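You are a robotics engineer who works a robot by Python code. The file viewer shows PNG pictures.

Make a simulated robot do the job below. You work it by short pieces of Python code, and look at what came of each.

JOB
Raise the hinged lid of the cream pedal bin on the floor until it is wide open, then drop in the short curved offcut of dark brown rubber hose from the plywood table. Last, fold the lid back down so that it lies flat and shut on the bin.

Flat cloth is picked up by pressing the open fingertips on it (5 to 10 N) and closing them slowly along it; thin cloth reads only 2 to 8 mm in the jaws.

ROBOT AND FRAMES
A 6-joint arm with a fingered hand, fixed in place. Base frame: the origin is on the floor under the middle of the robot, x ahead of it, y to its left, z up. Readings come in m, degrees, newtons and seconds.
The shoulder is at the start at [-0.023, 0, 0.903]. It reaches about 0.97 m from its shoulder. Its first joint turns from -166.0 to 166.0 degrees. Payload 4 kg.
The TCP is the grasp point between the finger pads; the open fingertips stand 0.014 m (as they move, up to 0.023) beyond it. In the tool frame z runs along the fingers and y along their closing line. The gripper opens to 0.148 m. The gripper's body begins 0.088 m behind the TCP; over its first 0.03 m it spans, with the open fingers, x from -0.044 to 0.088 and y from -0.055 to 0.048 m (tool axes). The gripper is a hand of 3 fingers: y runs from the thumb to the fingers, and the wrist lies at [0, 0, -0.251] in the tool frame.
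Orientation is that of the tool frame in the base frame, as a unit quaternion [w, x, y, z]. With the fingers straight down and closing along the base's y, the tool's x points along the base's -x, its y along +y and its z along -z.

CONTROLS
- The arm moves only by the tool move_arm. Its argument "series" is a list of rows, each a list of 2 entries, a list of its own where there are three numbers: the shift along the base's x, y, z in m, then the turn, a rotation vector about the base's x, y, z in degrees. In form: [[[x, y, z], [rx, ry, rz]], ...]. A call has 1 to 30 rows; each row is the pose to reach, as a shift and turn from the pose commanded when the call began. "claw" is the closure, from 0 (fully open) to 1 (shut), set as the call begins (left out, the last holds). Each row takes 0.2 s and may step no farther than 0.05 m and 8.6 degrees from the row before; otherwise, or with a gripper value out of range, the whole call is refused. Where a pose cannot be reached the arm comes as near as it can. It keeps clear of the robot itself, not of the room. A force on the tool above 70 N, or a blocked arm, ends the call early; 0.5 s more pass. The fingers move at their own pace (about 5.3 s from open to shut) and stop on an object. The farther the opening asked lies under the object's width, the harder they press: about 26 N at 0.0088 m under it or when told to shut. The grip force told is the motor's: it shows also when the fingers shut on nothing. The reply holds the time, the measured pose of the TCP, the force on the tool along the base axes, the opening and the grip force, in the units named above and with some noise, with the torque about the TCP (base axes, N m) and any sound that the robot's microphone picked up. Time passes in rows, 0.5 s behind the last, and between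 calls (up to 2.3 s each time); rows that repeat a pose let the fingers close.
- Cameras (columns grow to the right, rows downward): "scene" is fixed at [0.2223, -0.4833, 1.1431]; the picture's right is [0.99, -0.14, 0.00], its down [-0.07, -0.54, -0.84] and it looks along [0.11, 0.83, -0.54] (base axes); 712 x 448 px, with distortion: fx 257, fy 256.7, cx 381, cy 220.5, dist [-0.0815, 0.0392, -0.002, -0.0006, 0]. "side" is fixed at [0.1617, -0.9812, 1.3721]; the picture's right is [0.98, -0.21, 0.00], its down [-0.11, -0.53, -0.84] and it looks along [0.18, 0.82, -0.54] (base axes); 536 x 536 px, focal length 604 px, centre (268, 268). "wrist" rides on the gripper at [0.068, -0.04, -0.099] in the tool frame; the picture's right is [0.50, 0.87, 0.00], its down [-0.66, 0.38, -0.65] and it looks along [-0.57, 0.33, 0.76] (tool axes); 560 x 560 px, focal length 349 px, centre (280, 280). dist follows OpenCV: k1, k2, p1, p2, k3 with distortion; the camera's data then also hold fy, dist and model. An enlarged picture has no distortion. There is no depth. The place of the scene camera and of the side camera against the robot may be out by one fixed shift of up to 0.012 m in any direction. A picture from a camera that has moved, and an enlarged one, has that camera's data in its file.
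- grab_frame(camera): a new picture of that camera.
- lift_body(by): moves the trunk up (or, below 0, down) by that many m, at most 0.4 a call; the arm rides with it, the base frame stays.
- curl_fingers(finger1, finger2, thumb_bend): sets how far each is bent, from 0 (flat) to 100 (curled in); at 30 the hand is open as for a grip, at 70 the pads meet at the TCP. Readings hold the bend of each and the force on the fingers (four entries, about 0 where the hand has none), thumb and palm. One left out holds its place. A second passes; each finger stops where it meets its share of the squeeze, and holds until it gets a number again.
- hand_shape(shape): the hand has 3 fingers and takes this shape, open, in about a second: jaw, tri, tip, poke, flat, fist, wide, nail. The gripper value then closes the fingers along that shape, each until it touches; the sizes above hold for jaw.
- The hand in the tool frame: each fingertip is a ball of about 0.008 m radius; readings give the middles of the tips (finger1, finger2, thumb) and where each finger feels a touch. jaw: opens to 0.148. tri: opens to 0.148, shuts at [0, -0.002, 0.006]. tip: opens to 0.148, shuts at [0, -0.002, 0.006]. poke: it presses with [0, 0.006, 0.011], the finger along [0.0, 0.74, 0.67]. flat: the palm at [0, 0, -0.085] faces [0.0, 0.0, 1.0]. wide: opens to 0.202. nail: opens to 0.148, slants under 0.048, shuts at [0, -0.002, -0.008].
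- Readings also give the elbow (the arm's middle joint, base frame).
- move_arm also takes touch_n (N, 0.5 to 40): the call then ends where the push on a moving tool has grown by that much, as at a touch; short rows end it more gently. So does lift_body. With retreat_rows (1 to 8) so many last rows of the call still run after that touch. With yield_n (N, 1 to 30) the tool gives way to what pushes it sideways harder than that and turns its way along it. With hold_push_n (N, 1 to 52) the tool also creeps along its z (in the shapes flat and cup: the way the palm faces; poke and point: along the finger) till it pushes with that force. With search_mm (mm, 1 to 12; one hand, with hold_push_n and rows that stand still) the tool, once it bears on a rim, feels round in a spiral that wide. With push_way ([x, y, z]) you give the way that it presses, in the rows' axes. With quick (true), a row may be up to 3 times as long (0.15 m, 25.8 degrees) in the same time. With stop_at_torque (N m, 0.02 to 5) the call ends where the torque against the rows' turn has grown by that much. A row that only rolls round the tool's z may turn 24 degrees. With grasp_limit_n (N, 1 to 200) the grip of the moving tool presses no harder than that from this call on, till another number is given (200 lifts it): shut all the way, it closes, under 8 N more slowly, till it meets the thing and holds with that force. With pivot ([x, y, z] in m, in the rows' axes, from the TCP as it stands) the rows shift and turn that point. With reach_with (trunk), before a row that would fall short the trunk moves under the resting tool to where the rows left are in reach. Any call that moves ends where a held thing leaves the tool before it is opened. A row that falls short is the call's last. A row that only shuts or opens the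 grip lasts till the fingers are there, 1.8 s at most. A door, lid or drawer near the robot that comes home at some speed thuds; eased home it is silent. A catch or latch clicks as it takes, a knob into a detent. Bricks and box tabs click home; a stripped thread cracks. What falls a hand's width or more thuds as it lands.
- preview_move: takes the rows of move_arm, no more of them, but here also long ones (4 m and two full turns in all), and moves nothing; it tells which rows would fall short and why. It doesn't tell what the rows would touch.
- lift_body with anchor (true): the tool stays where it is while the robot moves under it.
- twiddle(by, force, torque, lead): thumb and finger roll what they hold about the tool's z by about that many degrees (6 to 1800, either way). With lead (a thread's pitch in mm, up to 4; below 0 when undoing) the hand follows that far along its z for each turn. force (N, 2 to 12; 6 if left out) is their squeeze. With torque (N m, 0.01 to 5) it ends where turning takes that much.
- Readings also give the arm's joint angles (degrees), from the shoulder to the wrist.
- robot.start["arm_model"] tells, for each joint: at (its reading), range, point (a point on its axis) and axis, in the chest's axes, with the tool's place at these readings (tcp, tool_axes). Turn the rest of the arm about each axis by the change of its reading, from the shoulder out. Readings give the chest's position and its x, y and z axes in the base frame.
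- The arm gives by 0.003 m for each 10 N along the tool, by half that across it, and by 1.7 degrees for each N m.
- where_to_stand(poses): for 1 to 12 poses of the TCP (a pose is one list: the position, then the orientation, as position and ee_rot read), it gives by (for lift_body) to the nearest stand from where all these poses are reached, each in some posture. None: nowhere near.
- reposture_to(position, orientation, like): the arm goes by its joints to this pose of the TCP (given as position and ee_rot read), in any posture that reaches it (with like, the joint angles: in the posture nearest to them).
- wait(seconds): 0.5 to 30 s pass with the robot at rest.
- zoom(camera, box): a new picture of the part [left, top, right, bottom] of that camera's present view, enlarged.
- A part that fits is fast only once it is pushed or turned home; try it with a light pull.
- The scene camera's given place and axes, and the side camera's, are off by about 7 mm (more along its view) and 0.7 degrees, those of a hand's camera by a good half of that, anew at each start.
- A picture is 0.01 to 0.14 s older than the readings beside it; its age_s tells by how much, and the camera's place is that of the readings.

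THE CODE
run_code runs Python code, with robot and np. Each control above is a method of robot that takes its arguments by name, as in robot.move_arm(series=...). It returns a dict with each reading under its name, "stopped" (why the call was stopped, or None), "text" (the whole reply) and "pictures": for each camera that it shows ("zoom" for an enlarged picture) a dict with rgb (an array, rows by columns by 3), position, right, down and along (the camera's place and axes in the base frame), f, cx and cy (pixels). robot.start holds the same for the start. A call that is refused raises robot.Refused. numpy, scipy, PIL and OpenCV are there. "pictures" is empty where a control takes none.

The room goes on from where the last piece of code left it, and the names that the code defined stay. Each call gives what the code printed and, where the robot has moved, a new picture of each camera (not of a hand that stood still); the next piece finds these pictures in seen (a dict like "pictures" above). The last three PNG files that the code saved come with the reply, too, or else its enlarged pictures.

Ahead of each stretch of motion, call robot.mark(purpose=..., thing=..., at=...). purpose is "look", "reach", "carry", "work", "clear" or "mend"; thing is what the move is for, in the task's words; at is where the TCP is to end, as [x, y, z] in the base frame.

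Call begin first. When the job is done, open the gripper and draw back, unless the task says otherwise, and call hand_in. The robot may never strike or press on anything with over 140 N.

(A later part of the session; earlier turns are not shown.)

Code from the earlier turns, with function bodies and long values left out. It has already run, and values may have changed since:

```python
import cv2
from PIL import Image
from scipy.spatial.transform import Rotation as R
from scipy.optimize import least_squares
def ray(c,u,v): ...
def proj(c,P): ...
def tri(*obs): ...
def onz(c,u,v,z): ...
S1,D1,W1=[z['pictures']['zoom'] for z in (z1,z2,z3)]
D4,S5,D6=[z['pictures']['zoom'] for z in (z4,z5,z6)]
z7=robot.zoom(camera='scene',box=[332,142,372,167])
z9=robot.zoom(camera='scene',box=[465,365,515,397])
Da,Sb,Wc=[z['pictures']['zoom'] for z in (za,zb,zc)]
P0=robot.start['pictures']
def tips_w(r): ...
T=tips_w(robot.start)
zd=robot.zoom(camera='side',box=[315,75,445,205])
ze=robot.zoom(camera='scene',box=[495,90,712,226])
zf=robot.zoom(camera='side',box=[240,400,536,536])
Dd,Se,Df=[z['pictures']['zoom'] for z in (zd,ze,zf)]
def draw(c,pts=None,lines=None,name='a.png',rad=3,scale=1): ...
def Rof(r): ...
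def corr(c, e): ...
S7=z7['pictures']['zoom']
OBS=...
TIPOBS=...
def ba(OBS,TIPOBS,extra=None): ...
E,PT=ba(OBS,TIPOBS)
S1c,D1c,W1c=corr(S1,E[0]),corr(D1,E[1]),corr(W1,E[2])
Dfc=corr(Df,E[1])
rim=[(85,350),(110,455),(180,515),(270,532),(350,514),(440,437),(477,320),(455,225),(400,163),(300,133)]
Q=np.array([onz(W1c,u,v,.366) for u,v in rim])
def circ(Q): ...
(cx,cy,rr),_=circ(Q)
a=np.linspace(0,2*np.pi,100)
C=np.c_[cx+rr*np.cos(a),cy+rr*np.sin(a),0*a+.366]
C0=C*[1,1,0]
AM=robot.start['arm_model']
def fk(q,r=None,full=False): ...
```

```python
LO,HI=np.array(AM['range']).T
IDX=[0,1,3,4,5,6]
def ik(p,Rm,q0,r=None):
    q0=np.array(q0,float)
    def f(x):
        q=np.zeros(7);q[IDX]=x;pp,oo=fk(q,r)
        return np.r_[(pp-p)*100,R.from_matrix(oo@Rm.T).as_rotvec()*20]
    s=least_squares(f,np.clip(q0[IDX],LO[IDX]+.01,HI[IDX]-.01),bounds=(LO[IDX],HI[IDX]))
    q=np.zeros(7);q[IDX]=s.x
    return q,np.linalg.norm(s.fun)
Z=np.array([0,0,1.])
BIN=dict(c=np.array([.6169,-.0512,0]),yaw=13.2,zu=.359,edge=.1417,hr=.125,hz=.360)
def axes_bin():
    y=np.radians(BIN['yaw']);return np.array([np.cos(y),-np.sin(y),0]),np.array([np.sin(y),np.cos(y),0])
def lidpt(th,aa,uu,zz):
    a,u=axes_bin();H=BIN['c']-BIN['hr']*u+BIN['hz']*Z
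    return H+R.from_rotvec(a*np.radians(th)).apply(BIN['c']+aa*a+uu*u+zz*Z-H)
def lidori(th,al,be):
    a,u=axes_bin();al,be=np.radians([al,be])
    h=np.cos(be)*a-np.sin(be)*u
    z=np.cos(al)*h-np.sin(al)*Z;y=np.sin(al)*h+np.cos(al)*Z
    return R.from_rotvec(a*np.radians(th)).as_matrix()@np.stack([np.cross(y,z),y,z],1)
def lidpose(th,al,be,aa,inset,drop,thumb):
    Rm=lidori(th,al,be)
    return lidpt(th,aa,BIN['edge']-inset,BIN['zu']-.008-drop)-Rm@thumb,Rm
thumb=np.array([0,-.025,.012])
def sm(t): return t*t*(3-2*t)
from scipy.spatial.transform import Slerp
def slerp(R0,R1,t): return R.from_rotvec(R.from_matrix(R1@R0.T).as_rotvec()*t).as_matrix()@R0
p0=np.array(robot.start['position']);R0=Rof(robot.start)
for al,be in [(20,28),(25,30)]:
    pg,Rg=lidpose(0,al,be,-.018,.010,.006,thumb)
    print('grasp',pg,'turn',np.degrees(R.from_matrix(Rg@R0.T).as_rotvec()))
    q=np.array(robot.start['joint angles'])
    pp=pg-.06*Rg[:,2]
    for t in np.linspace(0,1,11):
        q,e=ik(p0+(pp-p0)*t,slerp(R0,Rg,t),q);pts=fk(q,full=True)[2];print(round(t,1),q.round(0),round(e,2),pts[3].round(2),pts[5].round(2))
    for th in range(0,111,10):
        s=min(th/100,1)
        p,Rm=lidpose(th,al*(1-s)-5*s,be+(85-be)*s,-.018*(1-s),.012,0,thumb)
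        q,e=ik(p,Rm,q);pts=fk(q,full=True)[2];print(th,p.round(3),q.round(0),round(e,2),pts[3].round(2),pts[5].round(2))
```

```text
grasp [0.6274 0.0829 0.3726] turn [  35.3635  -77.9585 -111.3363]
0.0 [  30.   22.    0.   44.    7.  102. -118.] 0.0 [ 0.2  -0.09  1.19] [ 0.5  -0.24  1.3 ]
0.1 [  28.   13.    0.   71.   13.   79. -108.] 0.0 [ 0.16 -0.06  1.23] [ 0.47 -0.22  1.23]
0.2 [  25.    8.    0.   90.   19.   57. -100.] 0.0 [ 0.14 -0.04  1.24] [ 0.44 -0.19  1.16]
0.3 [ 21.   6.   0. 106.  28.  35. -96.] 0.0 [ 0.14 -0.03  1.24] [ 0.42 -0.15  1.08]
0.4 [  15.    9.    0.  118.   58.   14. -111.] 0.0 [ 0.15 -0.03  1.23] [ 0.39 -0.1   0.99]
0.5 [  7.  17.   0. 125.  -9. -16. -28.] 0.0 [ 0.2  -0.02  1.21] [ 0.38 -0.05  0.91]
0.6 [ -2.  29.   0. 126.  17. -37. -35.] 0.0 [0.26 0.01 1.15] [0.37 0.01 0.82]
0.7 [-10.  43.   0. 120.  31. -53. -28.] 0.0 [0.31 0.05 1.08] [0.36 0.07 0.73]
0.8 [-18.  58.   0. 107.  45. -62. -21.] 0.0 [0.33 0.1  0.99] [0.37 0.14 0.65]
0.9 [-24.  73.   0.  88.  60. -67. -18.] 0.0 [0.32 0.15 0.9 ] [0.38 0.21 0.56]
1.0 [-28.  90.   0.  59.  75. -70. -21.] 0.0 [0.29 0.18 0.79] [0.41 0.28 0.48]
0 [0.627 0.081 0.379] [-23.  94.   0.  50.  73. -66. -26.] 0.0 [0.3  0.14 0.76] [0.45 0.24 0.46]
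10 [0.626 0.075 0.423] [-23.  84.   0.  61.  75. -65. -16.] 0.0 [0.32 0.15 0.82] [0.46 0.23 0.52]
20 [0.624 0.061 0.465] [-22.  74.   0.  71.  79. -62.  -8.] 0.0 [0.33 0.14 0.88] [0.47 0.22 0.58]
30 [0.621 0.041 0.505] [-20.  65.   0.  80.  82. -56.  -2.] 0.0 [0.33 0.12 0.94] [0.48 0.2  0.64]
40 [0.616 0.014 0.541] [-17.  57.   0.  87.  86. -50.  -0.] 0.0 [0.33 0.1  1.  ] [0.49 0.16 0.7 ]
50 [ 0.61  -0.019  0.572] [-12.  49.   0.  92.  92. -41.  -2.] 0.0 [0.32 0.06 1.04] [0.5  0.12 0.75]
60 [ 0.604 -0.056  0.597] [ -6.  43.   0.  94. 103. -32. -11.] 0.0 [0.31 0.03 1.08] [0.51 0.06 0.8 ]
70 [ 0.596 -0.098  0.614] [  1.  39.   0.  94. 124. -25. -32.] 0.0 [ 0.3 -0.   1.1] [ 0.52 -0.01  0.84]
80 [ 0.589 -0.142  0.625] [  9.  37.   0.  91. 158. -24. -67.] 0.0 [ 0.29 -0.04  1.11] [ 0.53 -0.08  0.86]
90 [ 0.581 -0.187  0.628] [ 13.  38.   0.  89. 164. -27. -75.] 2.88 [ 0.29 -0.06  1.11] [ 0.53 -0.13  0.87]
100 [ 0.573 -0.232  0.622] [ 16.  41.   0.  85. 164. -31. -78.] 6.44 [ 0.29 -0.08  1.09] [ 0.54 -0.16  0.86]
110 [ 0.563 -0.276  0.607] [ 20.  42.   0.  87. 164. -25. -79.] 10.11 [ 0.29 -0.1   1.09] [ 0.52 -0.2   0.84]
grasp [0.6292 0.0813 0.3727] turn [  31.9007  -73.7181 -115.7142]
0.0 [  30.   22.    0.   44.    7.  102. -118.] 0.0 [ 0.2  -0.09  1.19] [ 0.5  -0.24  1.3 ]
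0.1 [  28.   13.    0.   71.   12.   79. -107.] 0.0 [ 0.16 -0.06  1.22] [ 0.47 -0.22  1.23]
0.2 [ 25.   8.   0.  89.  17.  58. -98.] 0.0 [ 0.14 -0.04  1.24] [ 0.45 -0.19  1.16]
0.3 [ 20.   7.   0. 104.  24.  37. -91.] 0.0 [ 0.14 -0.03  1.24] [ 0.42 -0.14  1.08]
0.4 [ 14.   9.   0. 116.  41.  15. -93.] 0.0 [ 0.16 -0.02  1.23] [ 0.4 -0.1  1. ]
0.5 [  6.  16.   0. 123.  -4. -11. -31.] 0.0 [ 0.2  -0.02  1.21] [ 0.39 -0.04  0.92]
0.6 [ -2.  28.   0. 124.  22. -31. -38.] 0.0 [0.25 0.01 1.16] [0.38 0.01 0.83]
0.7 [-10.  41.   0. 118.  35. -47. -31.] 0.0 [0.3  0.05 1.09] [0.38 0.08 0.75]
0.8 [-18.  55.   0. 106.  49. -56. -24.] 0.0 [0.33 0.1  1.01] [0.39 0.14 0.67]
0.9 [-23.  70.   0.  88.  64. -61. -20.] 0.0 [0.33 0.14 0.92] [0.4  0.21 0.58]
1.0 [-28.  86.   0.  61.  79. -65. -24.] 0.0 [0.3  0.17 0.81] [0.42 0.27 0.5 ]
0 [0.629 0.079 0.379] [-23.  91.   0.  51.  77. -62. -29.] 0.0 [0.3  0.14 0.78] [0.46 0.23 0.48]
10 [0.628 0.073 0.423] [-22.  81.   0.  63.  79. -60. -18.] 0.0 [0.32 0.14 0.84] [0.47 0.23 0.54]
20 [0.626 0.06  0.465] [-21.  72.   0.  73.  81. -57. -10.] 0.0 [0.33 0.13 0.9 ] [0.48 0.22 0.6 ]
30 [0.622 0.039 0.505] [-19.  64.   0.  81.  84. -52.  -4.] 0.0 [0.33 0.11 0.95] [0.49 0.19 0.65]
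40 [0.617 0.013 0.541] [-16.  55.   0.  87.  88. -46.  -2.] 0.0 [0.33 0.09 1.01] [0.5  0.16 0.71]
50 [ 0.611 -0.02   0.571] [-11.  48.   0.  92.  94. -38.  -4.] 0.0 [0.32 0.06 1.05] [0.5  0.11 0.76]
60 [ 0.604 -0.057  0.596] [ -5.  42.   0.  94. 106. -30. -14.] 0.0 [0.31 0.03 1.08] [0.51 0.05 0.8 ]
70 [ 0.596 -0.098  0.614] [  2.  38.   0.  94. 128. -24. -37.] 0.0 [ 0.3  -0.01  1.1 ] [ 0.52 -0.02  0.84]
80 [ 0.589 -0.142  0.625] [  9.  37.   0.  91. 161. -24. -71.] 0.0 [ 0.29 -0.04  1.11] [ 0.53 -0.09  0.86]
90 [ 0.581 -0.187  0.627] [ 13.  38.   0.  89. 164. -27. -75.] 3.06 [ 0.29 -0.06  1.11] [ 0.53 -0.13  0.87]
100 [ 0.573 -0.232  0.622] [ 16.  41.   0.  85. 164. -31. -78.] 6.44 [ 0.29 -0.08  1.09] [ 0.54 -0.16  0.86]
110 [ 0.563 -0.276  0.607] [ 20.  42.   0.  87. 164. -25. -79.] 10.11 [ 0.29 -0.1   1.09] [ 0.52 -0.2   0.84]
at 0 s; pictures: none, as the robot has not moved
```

```python
RZ=R.from_euler('z',-120,degrees=True).as_matrix()   # finger1 takes the lower place
def tip1(rho,z=.011): return np.array([.866*rho,.5*rho,z])
def lidpose(th,al,be,aa,inset,drop,tip):
    Rm=lidori(th,al,be)@RZ
    return lidpt(th,aa,BIN['edge']-inset,BIN['zu']-.008-drop)-Rm@tip,Rm
a_,u_=axes_bin()
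tp=tip1(.027)
pp,Rp=lidpose(0,22,26,-.075,-.004,.006,tp)
print(pp,'f1 dir',Rp@[.866,.5,0],'cam',pp+Rp@[.068,-.04,-.099])
qp,e=ik(pp,Rp,[-25,88,0,60,-103,62,31]);print(qp,e)
def jpath(q0,q1,p0,R0,p1,R1,n,r=None,bulge=np.zeros(3),ease=True):
    w0=p0-.251*R0[:,2];w1=p1-.251*R1[:,2];out=[];q=np.array(q0,float)
    for t in np.linspace(0,1,n+1)[1:]:
        s=.5*t+.5*sm(t) if ease else t
        w=w0+(w1-w0)*s+bulge*np.sin(np.pi*s)
        qq=q0+(q1-q0)*s
        def f(x):
            qq[[0,1,3]]=x;p,Rm=fk(qq,r);return p-.251*Rm[:,2]-w
        x=least_squares(f,q[[0,1,3]]).x;qq[[0,1,3]]=x;q=qq.copy();out.append(fk(q,r))
    out[-1]=(p1,R1);return out
CMD=[p0.copy(),R0.copy()];last=robot.start
def rows(poses): return [[(p-CMD[0]).tolist(),np.degrees(R.from_matrix(Rm@CMD[1].T).as_rotvec()).tolist()] for p,Rm in poses]
def check(poses,q=None,start=None,r=None):
    q=np.array(last['joint angles']) if q is None else q;pv,Rv=start or CMD
    for p,Rm in poses:
        q,e=ik(p,Rm,q,r or last);pts=fk(q,r or last,full=True)[2]
        print(p.round(3),'d',round(np.linalg.norm(p-pv),3),round(np.degrees(R.from_matrix(Rm@Rv.T).magnitude()),1),q[IDX].round(0),round(e,2),'el',pts[3].round(2),'wr',pts[5].round(2));pv,Rv=p,Rm
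    return q
def go(poses,**k):
    global last
    last=robot.move_arm(series=rows(poses),**k)
    if last['stopped']: CMD[0],CMD[1]=np.array(last['position']),Rof(last)
    else: CMD[0],CMD[1]=np.array(poses[-1][0]),poses[-1][1]
    print(last['text']);print('err',np.array(last['position'])-poses[-1][0],np.degrees(R.from_matrix(Rof(last)@poses[-1][1].T).as_rotvec()))
    return last
q0,_=ik(p0,R0,robot.start['joint angles'])
path=jpath(q0,qp,p0,R0,pp,Rp,22,bulge=np.array([.06,0,0]))
q=check(path)
print(robot.preview_move(series=rows(path))['text'])
def sched(th):
    s=np.clip(th/85,0,1)
    return 22-18*s,26+64*s,-.018*(1-s)
arc=[lidpose(th,*sched(th),.012,0,tp) for th in range(0,116,5)]
q=check(arc,q,(pp,Rp))
```

```text
[0.5771 0.1078 0.3742] f1 dir [-0.2903  0.2368 -0.9272] cam [0.4513 0.1219 0.3752]
[ -26.708    89.7833    0.       62.4954 -108.7239   67.7735   41.9626] 1.2202625150747425e-10
[ 0.478 -0.231  1.027] d 0.031 6.1 [  29.   20.   52.    4.  101. -114.] 0.0 el [ 0.2  -0.08  1.2 ] wr [ 0.5  -0.23  1.28]
[ 0.457 -0.22   1.004] d 0.033 6.6 [  27.   18.   59.    0.  100. -109.] 0.0 el [ 0.19 -0.07  1.21] wr [ 0.5  -0.21  1.25]
[ 0.436 -0.21   0.98 ] d 0.033 7.1 [  24.   16.   66.   -4.   99. -103.] 0.0 el [ 0.19 -0.06  1.21] wr [ 0.51 -0.2   1.22]
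[ 0.416 -0.202  0.955] d 0.033 7.4 [ 21.  16.  72.  -9.  97. -97.] 0.0 el [ 0.19 -0.05  1.21] wr [ 0.51 -0.18  1.19]
[ 0.399 -0.197  0.929] d 0.031 7.7 [ 18.  16.  78. -14.  96. -90.] 0.0 el [ 0.19 -0.04  1.21] wr [ 0.51 -0.15  1.15]
[ 0.384 -0.195  0.904] d 0.029 8.0 [ 15.  16.  84. -19.  94. -82.] 0.0 el [ 0.19 -0.04  1.21] wr [ 0.51 -0.13  1.11]
[ 0.374 -0.194  0.88 ] d 0.027 8.2 [ 12.  18.  88. -25.  92. -74.] 0.0 el [ 0.2  -0.03  1.2 ] wr [ 0.52 -0.1   1.07]
[ 0.37  -0.195  0.855] d 0.025 8.3 [  9.  20.  92. -31.  91. -65.] 0.0 el [ 0.22 -0.03  1.19] wr [ 0.52 -0.08  1.02]
[ 0.373 -0.195  0.829] d 0.026 8.4 [  6.  24.  95. -38.  89. -56.] 0.0 el [ 0.23 -0.02  1.18] wr [ 0.51 -0.05  0.98]
[ 0.381 -0.194  0.801] d 0.029 8.4 [  2.  27.  97. -44.  87. -47.] 0.0 el [ 0.25 -0.01  1.16] wr [ 0.51 -0.02  0.93]
[ 0.396 -0.189  0.771] d 0.034 8.4 [ -1.  32.  98. -51.  85. -38.] 0.0 el [0.27 0.   1.14] wr [0.51 0.01 0.88]
[ 0.415 -0.18   0.737] d 0.04 8.4 [ -4.  37.  99. -57.  83. -29.] 0.0 el [0.29 0.02 1.11] wr [0.5  0.03 0.84]
[ 0.438 -0.166  0.7  ] d 0.046 8.4 [ -7.  42.  98. -64.  81. -20.] 0.0 el [0.31 0.03 1.08] wr [0.49 0.06 0.79]
[ 0.461 -0.146  0.66 ] d 0.051 8.4 [-10.  48.  97. -70.  79. -11.] 0.0 el [0.32 0.05 1.05] wr [0.48 0.09 0.74]
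[ 0.485 -0.121  0.617] d 0.055 8.4 [-13.  54.  94. -76.  77.  -3.] 0.0 el [0.33 0.07 1.01] wr [0.47 0.12 0.7 ]
[ 0.506 -0.09   0.573] d 0.057 8.4 [-15.  60.  91. -82.  76.   5.] 0.0 el [0.34 0.09 0.98] wr [0.46 0.14 0.66]
[ 0.525 -0.057  0.531] d 0.058 8.4 [-18.  65.  87. -88.  74.  13.] 0.0 el [0.34 0.11 0.94] wr [0.45 0.17 0.62]
[ 0.541 -0.021  0.49 ] d 0.056 8.2 [-20.  71.  83. -93.  72.  20.] 0.0 el [0.33 0.12 0.91] wr [0.44 0.19 0.58]
[0.554 0.015 0.453] d 0.053 7.8 [-22.  76.  78. -98.  71.  27.] 0.0 el [0.33 0.14 0.87] wr [0.42 0.21 0.55]
[0.564 0.049 0.421] d 0.048 7.3 [ -24.   81.   73. -102.   70.   33.] 0.0 el [0.32 0.15 0.84] wr [0.41 0.23 0.52]
[0.572 0.081 0.395] d 0.042 6.6 [ -25.   86.   68. -106.   69.   38.] 0.0 el [0.31 0.16 0.81] wr [0.4  0.24 0.49]
[0.577 0.108 0.374] d 0.034 5.7 [ -27.   90.   62. -109.   68.   42.] 0.0 el [0.3  0.17 0.79] wr [0.4  0.25 0.47]
every row is in reach
fingertips at the last pose, as now bent (base frame): [[0.558, 0.123, 0.295], [0.638, 0.149, 0.409], [0.549, 0.039, 0.409]]
[0.629 0.079 0.38 ] d 0.06 0.0 [ -22.   91.   54. -110.   63.   36.] 0.0 el [0.3  0.14 0.78] wr [0.45 0.23 0.47]
[0.629 0.077 0.402] d 0.022 5.9 [ -22.   86.   59. -107.   63.   40.] 0.0 el [0.31 0.14 0.81] wr [0.46 0.23 0.5 ]
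[0.629 0.072 0.424] d 0.022 5.9 [ -22.   82.   64. -105.   62.   44.] 0.0 el [0.32 0.14 0.84] wr [0.46 0.23 0.53]
[0.628 0.066 0.446] d 0.022 5.8 [ -22.   77.   68. -102.   61.   48.] 0.0 el [0.33 0.14 0.87] wr [0.47 0.22 0.56]
[0.627 0.058 0.466] d 0.022 5.8 [-21.  73.  72. -99.  58.  50.] 0.0 el [0.33 0.13 0.89] wr [0.48 0.22 0.59]
[0.625 0.049 0.487] d 0.022 5.8 [-20.  68.  75. -96.  56.  52.] 0.0 el [0.33 0.13 0.92] wr [0.49 0.21 0.62]
[0.623 0.037 0.506] d 0.022 5.7 [-19.  64.  79. -92.  53.  53.] 0.0 el [0.33 0.11 0.95] wr [0.5  0.19 0.65]
[0.621 0.024 0.524] d 0.022 5.7 [-17.  60.  81. -88.  49.  52.] 0.0 el [0.33 0.1  0.98] wr [0.5  0.18 0.69]
[0.619 0.01  0.541] d 0.022 5.6 [-15.  56.  84. -84.  46.  51.] 0.0 el [0.33 0.09 1.  ] wr [0.51 0.16 0.72]
[ 0.616 -0.006  0.557] d 0.023 5.6 [-13.  52.  85. -78.  42.  47.] 0.0 el [0.33 0.07 1.03] wr [0.52 0.13 0.75]
[ 0.613 -0.023  0.571] d 0.023 5.6 [-10.  49.  86. -71.  38.  41.] 0.0 el [0.32 0.05 1.05] wr [0.53 0.1  0.77]
[ 0.61  -0.041  0.584] d 0.023 5.5 [ -7.  46.  87. -61.  35.  33.] 0.0 el [0.32 0.04 1.06] wr [0.54 0.07 0.8 ]
[ 0.607 -0.061  0.596] d 0.023 5.5 [ -4.  44.  86. -50.  33.  22.] 0.0 el [0.31 0.02 1.07] wr [0.55 0.04 0.82]
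[ 0.604 -0.081  0.605] d 0.023 5.5 [ -0.  42.  85. -37.  33.   9.] 0.0 el [ 0.31 -0.    1.08] wr [0.56 0.   0.84]
[ 0.6   -0.102  0.613] d 0.023 5.5 [  4.  42.  83. -24.  35.  -4.] 0.0 el [ 0.31 -0.02  1.09] wr [ 0.57 -0.04  0.85]
[ 0.597 -0.124  0.619] d 0.023 5.5 [  8.  42.  80. -12.  39. -16.] 0.0 el [ 0.31 -0.04  1.08] wr [ 0.57 -0.08  0.86]
[ 0.593 -0.146  0.623] d 0.023 5.5 [ 11.  44.  76.  -3.  44. -26.] 0.0 el [ 0.31 -0.06  1.08] wr [ 0.58 -0.12  0.87]
[ 0.589 -0.169  0.624] d 0.023 5.4 [ 15.  46.  70.   3.  51. -34.] 0.0 el [ 0.31 -0.08  1.06] wr [ 0.59 -0.16  0.88]
[ 0.584 -0.191  0.624] d 0.023 5.0 [ 19.  47.  69.  11.  52. -42.] 0.0 el [ 0.31 -0.1   1.06] wr [ 0.58 -0.21  0.87]
[ 0.579 -0.213  0.621] d 0.023 5.0 [ 23.  49.  67.  17.  55. -50.] 0.0 el [ 0.3  -0.12  1.05] wr [ 0.57 -0.25  0.87]
[ 0.574 -0.235  0.617] d 0.023 5.0 [ 27.  51.  63.  23.  59. -57.] 0.0 el [ 0.3  -0.14  1.04] wr [ 0.56 -0.29  0.86]
[ 0.569 -0.257  0.61 ] d 0.023 5.0 [ 31.  55.  59.  28.  63. -62.] 0.0 el [ 0.3  -0.17  1.02] wr [ 0.55 -0.34  0.85]
[ 0.564 -0.278  0.601] d 0.023 5.0 [ 34.  60.  52.  32.  69. -65.] 0.0 el [ 0.29 -0.19  0.99] wr [ 0.54 -0.38  0.83]
[ 0.559 -0.298  0.591] d 0.023 5.0 [ 37.  66.  43.  36.  76. -67.] 0.0 el [ 0.28 -0.21  0.95] wr [ 0.53 -0.42  0.81]
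at 0 s; pictures: scene, wrist, side
```

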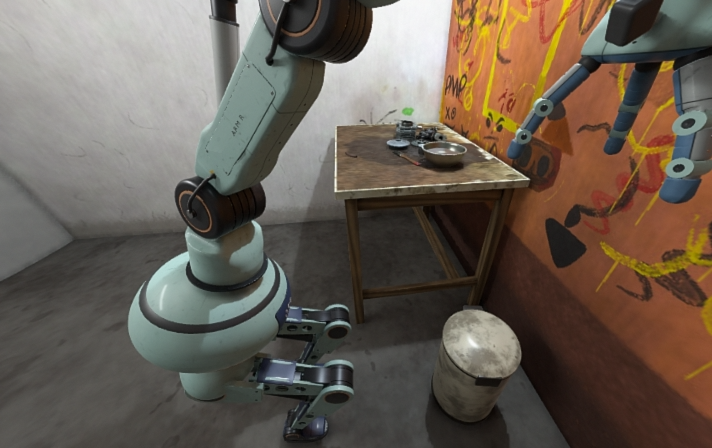

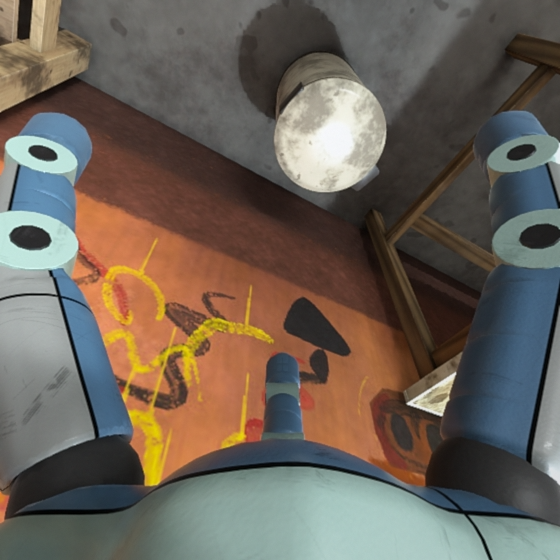

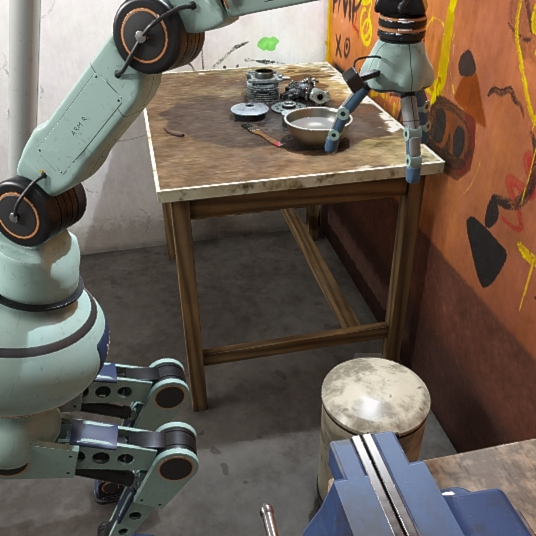

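```python
def jline(q0,q1,p0,p1,R1,n,dq=np.zeros(7),bulge=np.zeros(3),r=None):
    out=[];q=np.array(q0,float)
    for t in np.linspace(0,1,n+1)[1:]:
        s=.5*t+.5*sm(t);w=p0+(p1-p0)*s+bulge*np.sin(np.pi*s)
        qq=q0+(q1-q0)*s+dq*np.sin(np.pi*s)
        def f(x):
            qq[[0,1,3]]=x;return fk(qq,r)[0]-w
        qq[[0,1,3]]=least_squares(f,q[[0,1,3]]).x;q=qq.copy();out.append(fk(q,r))
    out[-1]=(p1,R1);return out
pp,Rp=lidpose(0,22,26,-.082,-.002,-.008,tp)
qp,e=ik(pp,Rp,qp)
path=jline(q0,qp,p0,pp,Rp,23,dq=np.array([0,0,0,0,0,-35,0]),bulge=np.array([0,-.01,0]))
q=check(path)
print(robot.preview_move(series=rows(path))['text'])
```

```text
[ 0.499 -0.236  1.031] d 0.018 3.4 [  28.   21.   49.    4.   98. -114.] 0.0 el [ 0.2  -0.08  1.2 ] wr [ 0.5  -0.23  1.28]
[ 0.502 -0.226  1.011] d 0.022 3.8 [  25.   19.   55.    1.   94. -110.] 0.0 el [ 0.2  -0.07  1.2 ] wr [ 0.51 -0.21  1.26]
[ 0.504 -0.215  0.989] d 0.025 4.1 [  22.   18.   61.   -3.   89. -104.] 0.0 el [ 0.2  -0.06  1.2 ] wr [ 0.52 -0.18  1.24]
[ 0.507 -0.203  0.963] d 0.028 4.2 [ 18.  17.  67.  -8.  84. -98.] 0.0 el [ 0.19 -0.05  1.21] wr [ 0.52 -0.15  1.21]
[ 0.51  -0.189  0.936] d 0.031 4.3 [ 15.  16.  73. -13.  78. -91.] 0.0 el [ 0.19 -0.04  1.21] wr [ 0.53 -0.12  1.18]
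[ 0.513 -0.174  0.906] d 0.034 4.2 [ 11.  16.  79. -18.  73. -83.] 0.0 el [ 0.19 -0.03  1.21] wr [ 0.53 -0.09  1.14]
[ 0.517 -0.158  0.874] d 0.036 4.0 [  7.  16.  84. -24.  67. -76.] 0.0 el [ 0.2  -0.02  1.21] wr [ 0.53 -0.06  1.1 ]
[ 0.52  -0.142  0.841] d 0.037 3.8 [  3.  18.  89. -29.  62. -67.] 0.0 el [ 0.2  -0.01  1.2 ] wr [ 0.52 -0.03  1.06]
[ 0.524 -0.124  0.806] d 0.039 3.5 [  0.  19.  93. -35.  58. -59.] 0.0 el [ 0.21 -0.    1.2 ] wr [ 0.52 -0.    1.02]
[ 0.528 -0.106  0.771] d 0.04 3.2 [ -3.  22.  96. -42.  54. -50.] 0.0 el [0.23 0.01 1.18] wr [0.51 0.03 0.98]
[ 0.532 -0.087  0.736] d 0.04 2.9 [ -6.  26.  98. -48.  51. -42.] 0.0 el [0.24 0.02 1.17] wr [0.51 0.05 0.94]
[ 0.536 -0.068  0.7  ] d 0.041 2.8 [ -9.  30.  99. -54.  49. -33.] 0.0 el [0.26 0.03 1.15] wr [0.5  0.08 0.9 ]
[ 0.54  -0.049  0.664] d 0.041 2.8 [-11.  34.  98. -61.  49. -24.] 0.0 el [0.28 0.05 1.13] wr [0.5  0.1  0.86]
[ 0.543 -0.03   0.629] d 0.04 3.1 [-14.  40.  97. -67.  49. -15.] 0.0 el [0.29 0.06 1.1 ] wr [0.49 0.12 0.82]
[ 0.547 -0.011  0.595] d 0.039 3.4 [-16.  45.  96. -73.  50.  -7.] 0.0 el [0.31 0.08 1.07] wr [0.48 0.15 0.78]
[0.551 0.008 0.561] d 0.038 3.9 [-18.  51.  94. -79.  52.   1.] 0.0 el [0.32 0.1  1.04] wr [0.47 0.17 0.73]
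[0.554 0.026 0.53 ] d 0.037 4.3 [-21.  56.  91. -84.  54.   9.] 0.0 el [0.32 0.12 1.  ] wr [0.46 0.19 0.69]
[0.558 0.043 0.5  ] d 0.035 4.7 [-22.  62.  88. -89.  57.  17.] 0.0 el [0.33 0.13 0.97] wr [0.45 0.21 0.65]
[0.561 0.059 0.472] d 0.032 5.0 [-24.  68.  84. -94.  59.  23.] 0.0 el [0.32 0.14 0.93] wr [0.43 0.22 0.61]
[0.563 0.074 0.446] d 0.029 5.1 [-25.  73.  80. -99.  62.  30.] 0.0 el [0.32 0.16 0.9 ] wr [0.42 0.24 0.57]
[0.566 0.087 0.424] d 0.026 5.1 [ -26.   78.   76. -103.   65.   35.] 0.0 el [0.31 0.16 0.86] wr [0.41 0.24 0.54]
[0.568 0.098 0.404] d 0.023 4.9 [ -27.   83.   72. -106.   67.   40.] 0.0 el [0.31 0.17 0.83] wr [0.4  0.25 0.51]
[0.57  0.107 0.388] d 0.019 4.5 [ -27.   87.   67. -109.   69.   44.] 0.0 el [0.3  0.17 0.81] wr [0.39 0.25 0.48]
every row is in reach
fingertips at the last pose, as now bent (base frame): [[0.551, 0.123, 0.309], [0.631, 0.149, 0.423], [0.541, 0.039, 0.423]]
at 0 s; pictures: scene, wrist, side
```

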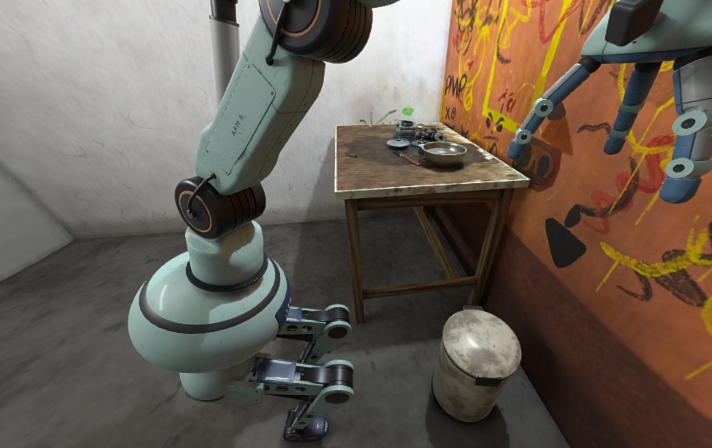

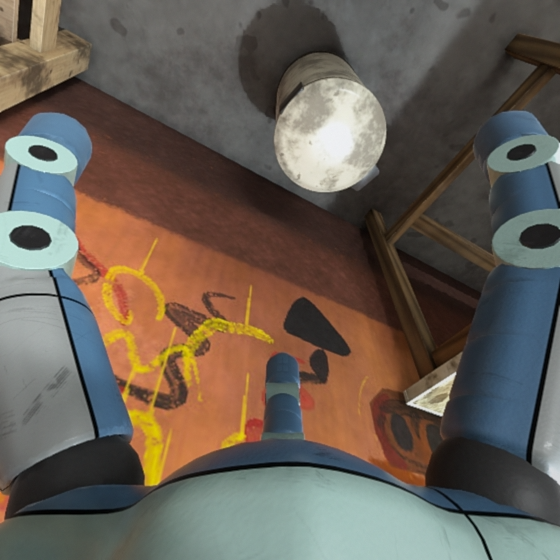

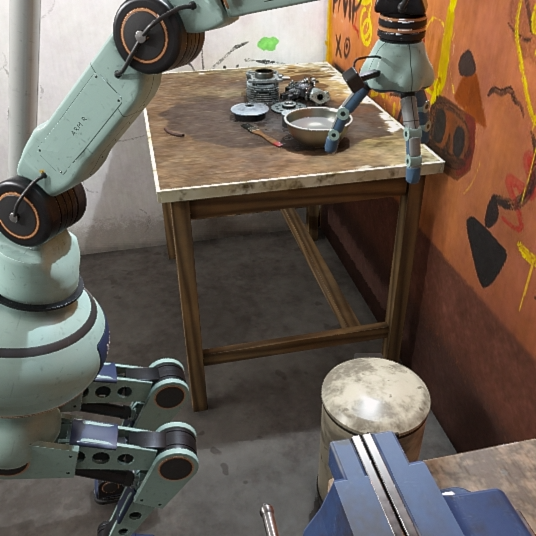

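```python
robot.mark(purpose='reach',thing='hinged lid of the cream pedal bin',at=pp.tolist())
r1=go(path,claw=0.72)
zw=robot.zoom(camera='wrist',box=[140,140,420,420])['pictures']['zoom']
zs=robot.zoom(camera='scene',box=[420,275,520,338])['pictures']['zoom']
zd2=robot.zoom(camera='side',box=[300,300,410,410])['pictures']['zoom']
```

```text
time_s: 5.1
position: [0.5693, 0.1065, 0.3877]
ee_rot: [0.46, 0.067, 0.826, -0.318]
wrist_force: [-0.2, 0.1, 0.0]
moment: [0.02, 0.0, 0.02]
grip_width: 0.0422
grip_force: 0.0
shape: jaw
bend: [59.0, 59.0, 58.0]
finger forces: [0.0, 0.0, 0.1, 0.0, 0.0, 0.0]
fingertips: [[0.0255, 0.0146, 0.006], [-0.0252, 0.0149, 0.0056], [0.0004, -0.0292, 0.0057]]
joint angles: [-27.0, 87.0, 0.0, 67.4, -109.2, 68.7, 44.1]
elbow: [0.2935, 0.1686, 0.8054]
joints allow a turn about the tool's z of: [120.0, -210.0]
trunk travel left (down, up): [-0.058, 0.259]
chest position: [-0.0506, -0.001, 0.9097]
chest axes: [[0.9724, 0.0, -0.2334], [0.0, 1.0, 0.0001], [0.2334, -0.0001, 0.9724]]
err [-0.0005 -0.001  -0.0005] [-0.0282 -0.0068 -0.0865]
at 5 s; pictures: scene, wrist, side, 022_zoom.png, 023_zoom.png, 024_zoom.png
```

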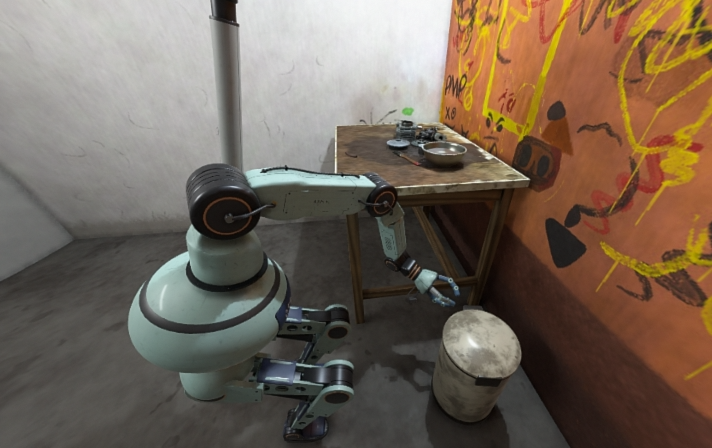

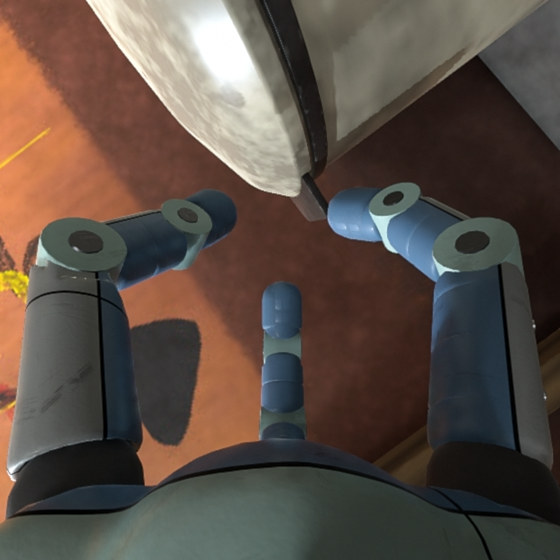

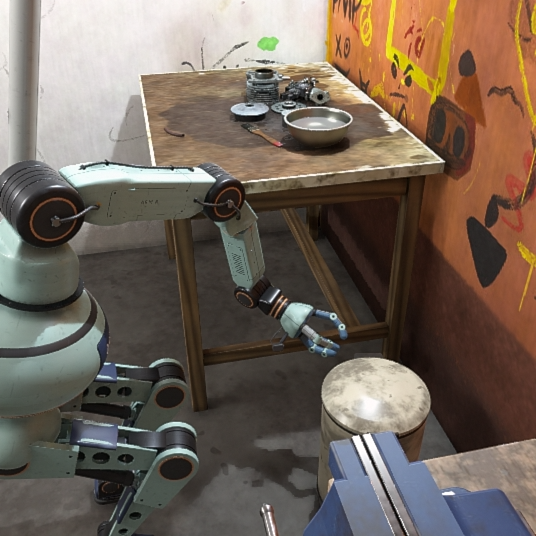

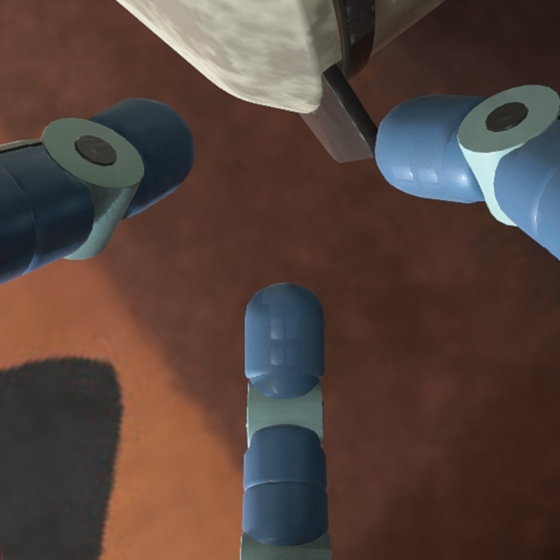

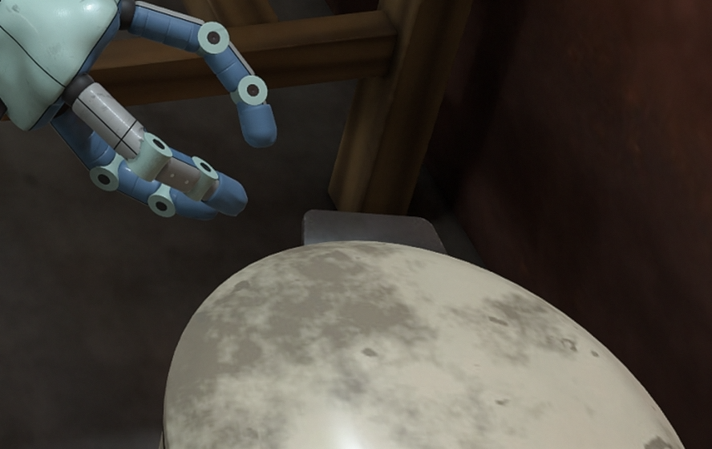

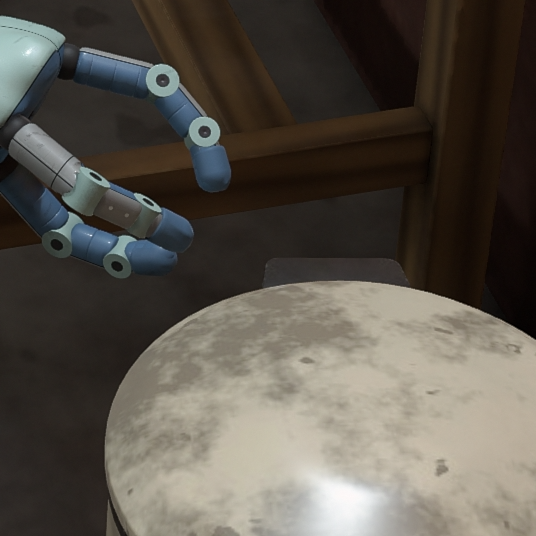

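```python
T1=tips_w(r1)
W2=robot.grab_frame(camera='wrist')['pictures']['wrist']
zw2=robot.zoom(camera='wrist',box=[265,140,365,240])['pictures']['zoom']
print(proj(corr(zw,E[2]),T1),proj(corr(zs,E[0]),T1),proj(corr(zd2,E[1]),T1))
TIP2=TIPOBS+[(2,zw,T1[0],420,148,3),(2,zw,T1[1],285,317,3),(2,zw,T1[2],150,149,3),
 (0,zs,T1[1],261,133,2),(0,zs,T1[2],232,200,2),(1,zd2,T1[1],213,176,2),(1,zd2,T1[2],178,234,2),(1,zd2,T1[0],163,260,2)]
OBS['tabL']+= [(0,zs,305,209,2),(1,zd2,267,258,2)]
OBS['tabR']+= [(0,zs,428,217,2),(1,zd2,400,259,2),(2,zw,337,163,3)]
E,PT=ba(OBS,TIP2)
W1c=corr(W1,E[2])
zt=PT['tabR'][2]
Q=np.array([onz(W1c,u,v,zt+.002) for u,v in rim]);print(circ(Q))
def tabbox(th=0,t=.004):
    return [np.array([lidpt(th,aa,uu,zz) for aa,uu in [(-.036,.115),(-.036,BIN['edge']),(.036,BIN['edge']),(.036,.115)]]) for zz in (BIN['zu'],BIN['zu']+t)]
def ring(th,r,z,a0=0,a1=360): return np.array([lidpt(th,r*np.cos(x),r*np.sin(x),z) for x in np.radians(np.linspace(a0,a1,90))])
draw(corr(zw2,E[2]),T1,tabbox()+[ring(0,.123,.366,0,180)],name='a.png')
draw(corr(W2,E[2]),T1,tabbox()+[ring(0,.123,.366,0,180)],name='b.png',scale=2)
```

```text
[[424.8517 143.1161]
 [285.6724 318.984 ]
 [146.0184 143.4107]] [[202.1679 203.8361]
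 [256.4929 134.2124]
 [227.1268 199.5613]] [[159.7814 261.1255]
 [211.8097 180.3652]
 [175.0527 239.3172]]
cost 11.980290388770557 max 2.6988748347521745
[[ 0.0024  0.0007  0.0079  0.1156  0.1675  0.3674]
 [ 0.0033  0.0014 -0.0049 -0.3749 -0.0344  0.5428]
 [-0.0001  0.0032 -0.0081 -0.2707 -0.069  -0.0072]]
spot [ 0.6322 -0.0929  0.3912]
spot2 [ 0.7153 -0.07    0.3768]
spot3 [ 0.6921 -0.1292  0.3719]
spot4 [ 0.5273 -0.0969  0.3766]
spot5 [ 0.5968 -0.0112  0.3906]
tabL [0.617  0.0967 0.3589]
tabR [0.6834 0.0836 0.3562]
hingeL [ 0.5551 -0.1578  0.3636]
hingeR [ 0.6218 -0.1717  0.3611]
tNR [0.8955 0.3019 0.7609]
tNL [0.1795 0.3051 0.7609]
tFR [0.8885 1.2868 0.7609]
hoseN [0.2729 0.6198 0.7691]
hoseF [0.2282 0.6807 0.769 ]
foot [ 0.2515  0.3361 -0.0001]
green [0.6808 1.3871 0.8194]
blk [0.906  0.0724 0.6344]
(array([ 0.6171, -0.0486,  0.1254]), array([-0.0013,  0.0017,  0.0001, -0.0013,  0.0003,  0.0006, -0.0003,
       -0.0002,  0.0003,  0.0001]))
at 5 s; pictures: a.png, b.png
```

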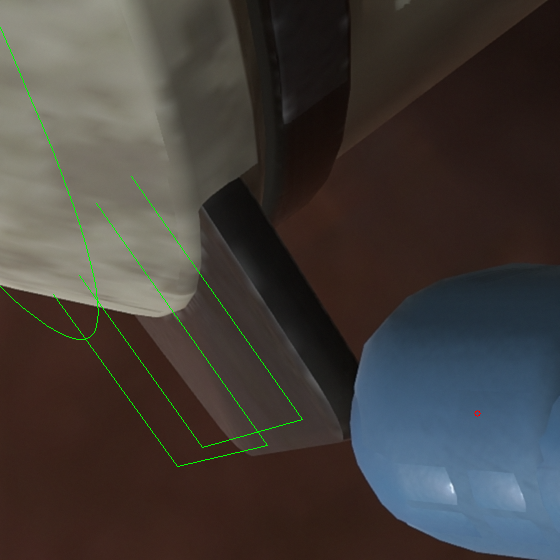

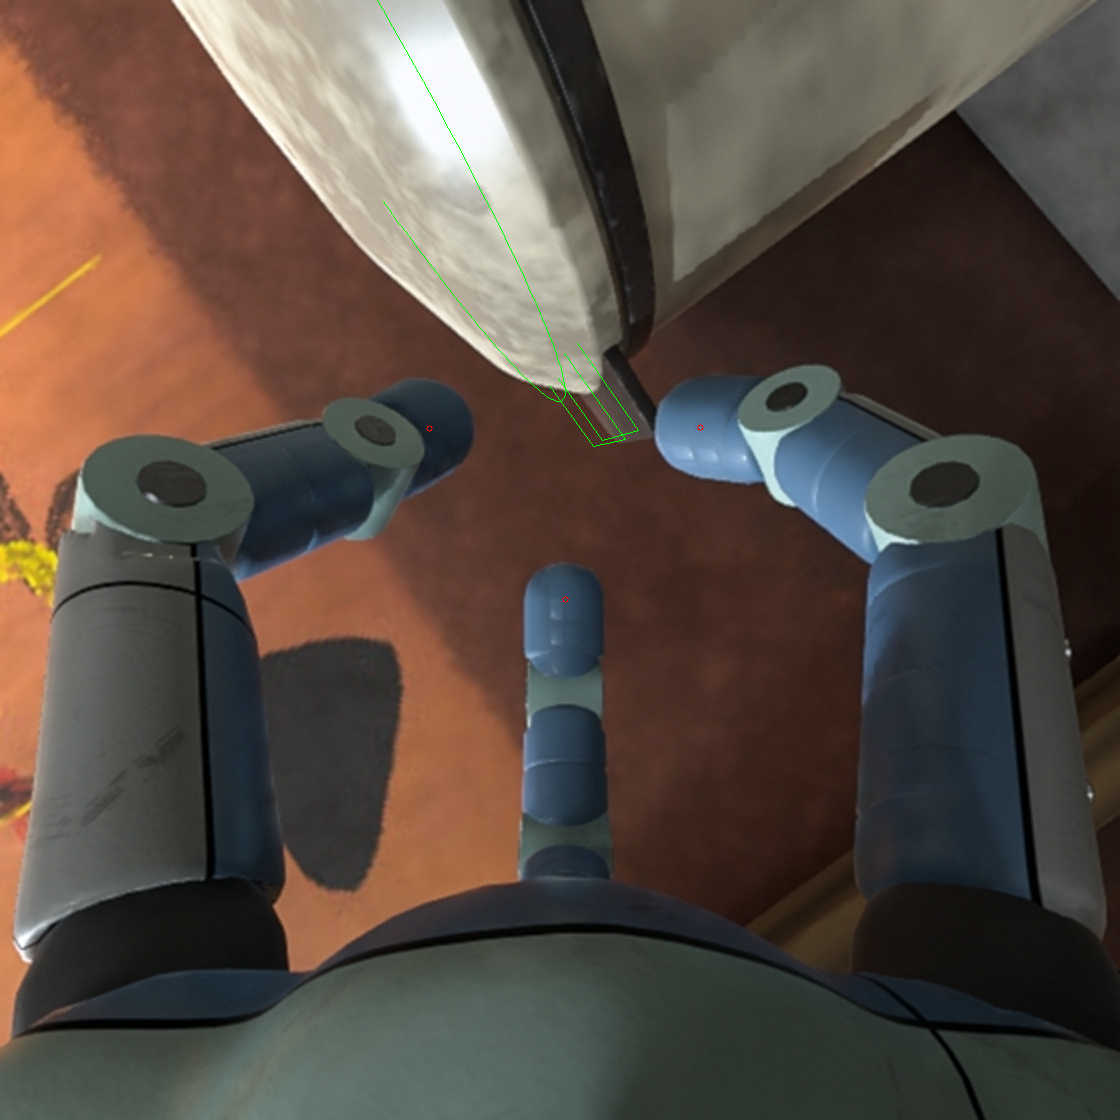

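```python
BIN['c']=np.array([.6171,-.0486,0])
def ona(c,u,v,aa):
    p,d=ray(c,u,v);a,uu=axes_bin();X=p+d*(aa-(p-BIN['c'])@a)/(d@a);return tob(X)
def tob(X):
    a,u=axes_bin();X=X-BIN['c'];return np.stack([X@a,X@u,X@Z],-1)
c=corr(zw2,E[2])
print('near corner top',ona(c,343,439,-.035),'far',ona(c,250,456,.035),'root top',ona(c,201,208,-.036),'root bottom',ona(c,238,177,-.036))
print('lid rim tangent',ona(c,185,308,-.003),'ring',ona(c,300,203,-.003),ona(c,335,165,-.003),'wall',ona(c,400,115,-.003))
print('tabs',tob(PT['tabL']),tob(PT['tabR']),'hinge',tob(PT['hingeL']),tob(PT['hingeR']))
print('tips',tob(T1),'cam',tob(c['position']))
S9=corr(z9['pictures']['zoom'],E[0])
print('hinge block',[ona(S9,u,v,-.036) for u,v in [(194,143),(200,172),(158,277),(149,242)]],[ona(S9,u,v,.033) for u,v in [(508,171),(515,200),(462,307)]])
for n in ('spot','spot2','spot3','spot4','spot5'): x=tob(PT[n]);print(np.hypot(*x[:2]),x[2])
cW=corr(W2,E[2]);print('dome',[ona(cW,u/2,v/2,-.005) for u,v in [(560,392),(505,372),(450,332),(355,240)]])
```

```text
near corner top [-0.035   0.1429  0.3569] far [0.035  0.1436 0.3548] root top [-0.036   0.1184  0.3556] root bottom [-0.036   0.1182  0.3512]
lid rim tangent [-0.003   0.1242  0.3567] ring [-0.003   0.1226  0.3402] [-0.003   0.1217  0.3349] wall [-0.003   0.1215  0.3262]
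tabs [-0.0333  0.1415  0.3589] [0.0343 0.1438 0.3562] hinge [-0.0354 -0.1205  0.3636] [ 0.0327 -0.1188  0.3611]
tips [[-0.0869  0.1424  0.3582]
 [-0.0612  0.1583  0.3989]
 [-0.0836  0.1125  0.3988]] cam [-0.2171  0.1271  0.3906]
hinge block [array([-0.036 , -0.1195,  0.3643]), array([-0.036 , -0.1254,  0.3639]), array([-0.036 , -0.126 ,  0.3169]), array([-0.036 , -0.1181,  0.3156])] [array([ 0.033 , -0.1182,  0.3617]), array([ 0.033 , -0.1237,  0.3608]), array([ 0.033 , -0.1247,  0.3132])]
0.04676787927380818 0.3912269703091553
0.10050920261626785 0.3768346394164157
0.11013460458262417 0.37188704593341415
0.10194191559020785 0.37656063199784545
0.04255585026002805 0.39062689046636373
dome [array([-0.005 ,  0.1184,  0.3661]), array([-0.005 ,  0.1042,  0.3758]), array([-0.005 ,  0.0858,  0.3819]), array([-0.005 ,  0.0502,  0.3882])]
at 5 s; pictures: none, as the robot has not moved
```

```python
BIN.update(zu=.3515,edge=.143,hr=.122,hz=.352)
def lidpose(th,al,be,aa,ro,inset,drop,rho):
    Rm=lidori(th,al,be)@R.from_euler('z',-120+ro,degrees=True).as_matrix()
    return lidpt(th,aa,BIN['edge']-inset,BIN['zu']-.008-drop)-Rm@tip1(rho,.006),Rm
def tipsof(p,Rm,rho): return p+np.array([[.866*rho,.5*rho,.006],[-.866*rho,.5*rho,.006],[0,-rho,.006]])@Rm.T
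def tolid(X,th):
    a,u=axes_bin();H=BIN['c']-BIN['hr']*u+BIN['hz']*Z
    return tob(H+R.from_rotvec(-a*np.radians(th)).apply(X-H))
prof=np.array([[0,.395],[.045,.391],[.086,.382],[.104,.376],[.118,.366],[.1245,.357],[.1245,.349]])
prof=np.concatenate([np.linspace(prof[i],prof[i+1],30) for i in range(6)])
def clear(x):
    d1=np.linalg.norm(prof-[np.hypot(*x[:2]),x[2]],axis=1).min()
    d2=np.linalg.norm(np.maximum(np.abs(x-[0,.129,.354])-[.036,.014,.0023],0))
    return round(min(d1,d2)-.008,4)
def sched(th):
    s=np.clip(th/85,0,1)
    return 22-16*s,26+64*s,-.020*(1-s),-15*(1-s),.009+.004*min(th/30,1)
for th in (0,10,30,50,70,90):
    X=tolid(tipsof(*lidpose(th,*sched(th),.004 if th==0 else 0,.0293),.0293),th);print(th,X.round(3).tolist(),[clear(x) for x in X])
st1=[lidpose(0,22,26,-.079,-4,.001,-.006,.0293),lidpose(0,22,26,-.066,-9,.003,.002,.0293),lidpose(0,22,26,-.050,-13,.006,.004,.0293),lidpose(0,22,26,-.034,-15,.008,.004,.0293),lidpose(0,22,26,-.023,-15,.009,.004,.0293)]
st1+=[lidpose(th,*sched(th),0,.0293) for th in (0,1.5,4,7.5,11.5,15.5,20,24.5,29,33,36,38)]
q=check(st1)
```

```text
0 [[-0.02, 0.134, 0.339], [0.008, 0.16, 0.373], [-0.009, 0.114, 0.385]] [np.float64(0.0042), np.float64(0.0159), np.float64(0.0054)]
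10 [[-0.018, 0.133, 0.344], [0.012, 0.155, 0.378], [-0.012, 0.111, 0.389]] [np.float64(0.0002), np.float64(0.0168), np.float64(0.0073)]
30 [[-0.013, 0.13, 0.344], [0.019, 0.143, 0.381], [-0.017, 0.108, 0.389]] [np.float64(0.0002), np.float64(0.0167), np.float64(0.0063)]
50 [[-0.008, 0.13, 0.344], [0.023, 0.135, 0.383], [-0.022, 0.112, 0.389]] [np.float64(-0.0), np.float64(0.0179), np.float64(0.0082)]
70 [[-0.004, 0.13, 0.344], [0.025, 0.129, 0.386], [-0.025, 0.119, 0.388]] [np.float64(-0.0002), np.float64(0.0158), np.float64(0.0118)]
90 [[-0.0, 0.13, 0.344], [0.025, 0.125, 0.387], [-0.025, 0.125, 0.387]] [np.float64(-0.0002), np.float64(0.015), np.float64(0.015)]
[0.578 0.106 0.379] d 0.013 4.0 [ -27.   89.   64. -109.   68.   38.] 0.0 el [0.3  0.17 0.79] wr [0.4  0.25 0.47]
[0.592 0.103 0.371] d 0.016 5.0 [ -26.   91.   59. -109.   66.   31.] 0.0 el [0.3  0.16 0.78] wr [0.41 0.25 0.46]
[0.608 0.098 0.368] d 0.017 4.0 [ -24.   93.   54. -109.   65.   24.] 0.0 el [0.3  0.15 0.77] wr [0.43 0.24 0.46]
[0.624 0.093 0.368] d 0.016 2.0 [ -23.   94.   50. -108.   64.   19.] 0.0 el [0.29 0.15 0.76] wr [0.44 0.24 0.46]
[0.634 0.09  0.368] d 0.011 0.0 [ -23.   95.   47. -108.   63.   17.] 0.0 el [0.29 0.14 0.76] wr [0.45 0.24 0.46]
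[0.637 0.089 0.372] d 0.005 0.0 [ -23.   94.   48. -108.   62.   17.] 0.0 el [0.3  0.14 0.76] wr [0.46 0.24 0.47]
[0.637 0.088 0.379] d 0.007 2.0 [ -23.   93.   49. -107.   62.   19.] 0.0 el [0.3  0.14 0.77] wr [0.46 0.24 0.47]
[0.637 0.086 0.39 ] d 0.012 3.4 [ -23.   90.   52. -106.   62.   22.] 0.0 el [0.31 0.14 0.78] wr [0.46 0.24 0.49]
[0.637 0.082 0.406] d 0.016 4.7 [ -23.   87.   56. -104.   62.   26.] 0.0 el [0.31 0.14 0.81] wr [0.47 0.24 0.51]
[0.636 0.077 0.423] d 0.018 5.4 [ -22.   83.   61. -103.   61.   30.] 0.0 el [0.32 0.14 0.83] wr [0.47 0.23 0.53]
[0.635 0.07  0.44 ] d 0.018 5.3 [ -22.   79.   65. -100.   60.   33.] 0.0 el [0.32 0.14 0.86] wr [0.48 0.23 0.56]
[0.634 0.062 0.459] d 0.02 5.9 [-21.  74.  69. -98.  58.  37.] 0.0 el [0.33 0.13 0.88] wr [0.49 0.22 0.59]
[0.632 0.052 0.476] d 0.02 5.9 [-20.  70.  72. -95.  55.  40.] 0.0 el [0.33 0.13 0.91] wr [0.49 0.21 0.61]
[0.63  0.041 0.493] d 0.02 5.8 [-19.  66.  76. -93.  53.  42.] 0.0 el [0.33 0.12 0.94] wr [0.5  0.2  0.64]
[0.628 0.03  0.508] d 0.018 5.1 [-18.  63.  78. -90.  50.  43.] 0.0 el [0.33 0.11 0.96] wr [0.51 0.18 0.67]
[0.626 0.022 0.518] d 0.013 3.8 [-17.  60.  80. -87.  48.  43.] 0.0 el [0.33 0.1  0.97] wr [0.51 0.17 0.68]
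[0.625 0.016 0.524] d 0.009 2.5 [-16.  59.  81. -85.  46.  42.] 0.0 el [0.33 0.09 0.99] wr [0.52 0.16 0.7 ]
at 5 s; pictures: none, as the robot has not moved
```

```python
robot.mark(purpose='reach',thing='hinged lid of the cream pedal bin',at=st1[4][0].tolist())
r2=go(st1[:5])
print(tob(tips_w(r2)))
zw=robot.zoom(camera='wrist',box=[160,100,440,380])['pictures']['zoom']
zs=robot.zoom(camera='scene',box=[420,275,520,338])['pictures']['zoom']
```

```text
time_s: 6.6
position: [0.6333, 0.0895, 0.3665]
ee_rot: [0.415, -0.04, 0.828, -0.375]
wrist_force: [-0.6, 0.0, 0.5]
moment: [-0.02, -0.01, 0.01]
grip_width: 0.0422
grip_force: 0.1
shape: jaw
bend: [59.0, 59.0, 58.0]
finger forces: [0.0, 0.1, 0.0, 0.0, 0.0, 0.0]
fingertips: [[0.0255, 0.0146, 0.006], [-0.0252, 0.0149, 0.0056], [0.0004, -0.0292, 0.0057]]
joint angles: [-22.6, 94.9, 0.0, 46.7, -107.7, 62.3, 16.8]
elbow: [0.2949, 0.14, 0.7568]
joints allow a turn about the tool's z of: [150.0, -190.0]
trunk travel left (down, up): [-0.058, 0.259]
chest position: [-0.0505, -0.0009, 0.9096]
chest axes: [[0.9724, 0.0, -0.2334], [0.0, 1.0, 0.0], [0.2334, 0.0, 0.9724]]
err [-0.0007 -0.0003 -0.0015] [ 0.0842 -0.0916 -0.1854]
[[-0.0237  0.1335  0.3379]
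 [ 0.0039  0.1601  0.3712]
 [-0.0134  0.1136  0.3832]]
at 7 s; pictures: scene, wrist, side, 029_zoom.png, 030_zoom.png
```

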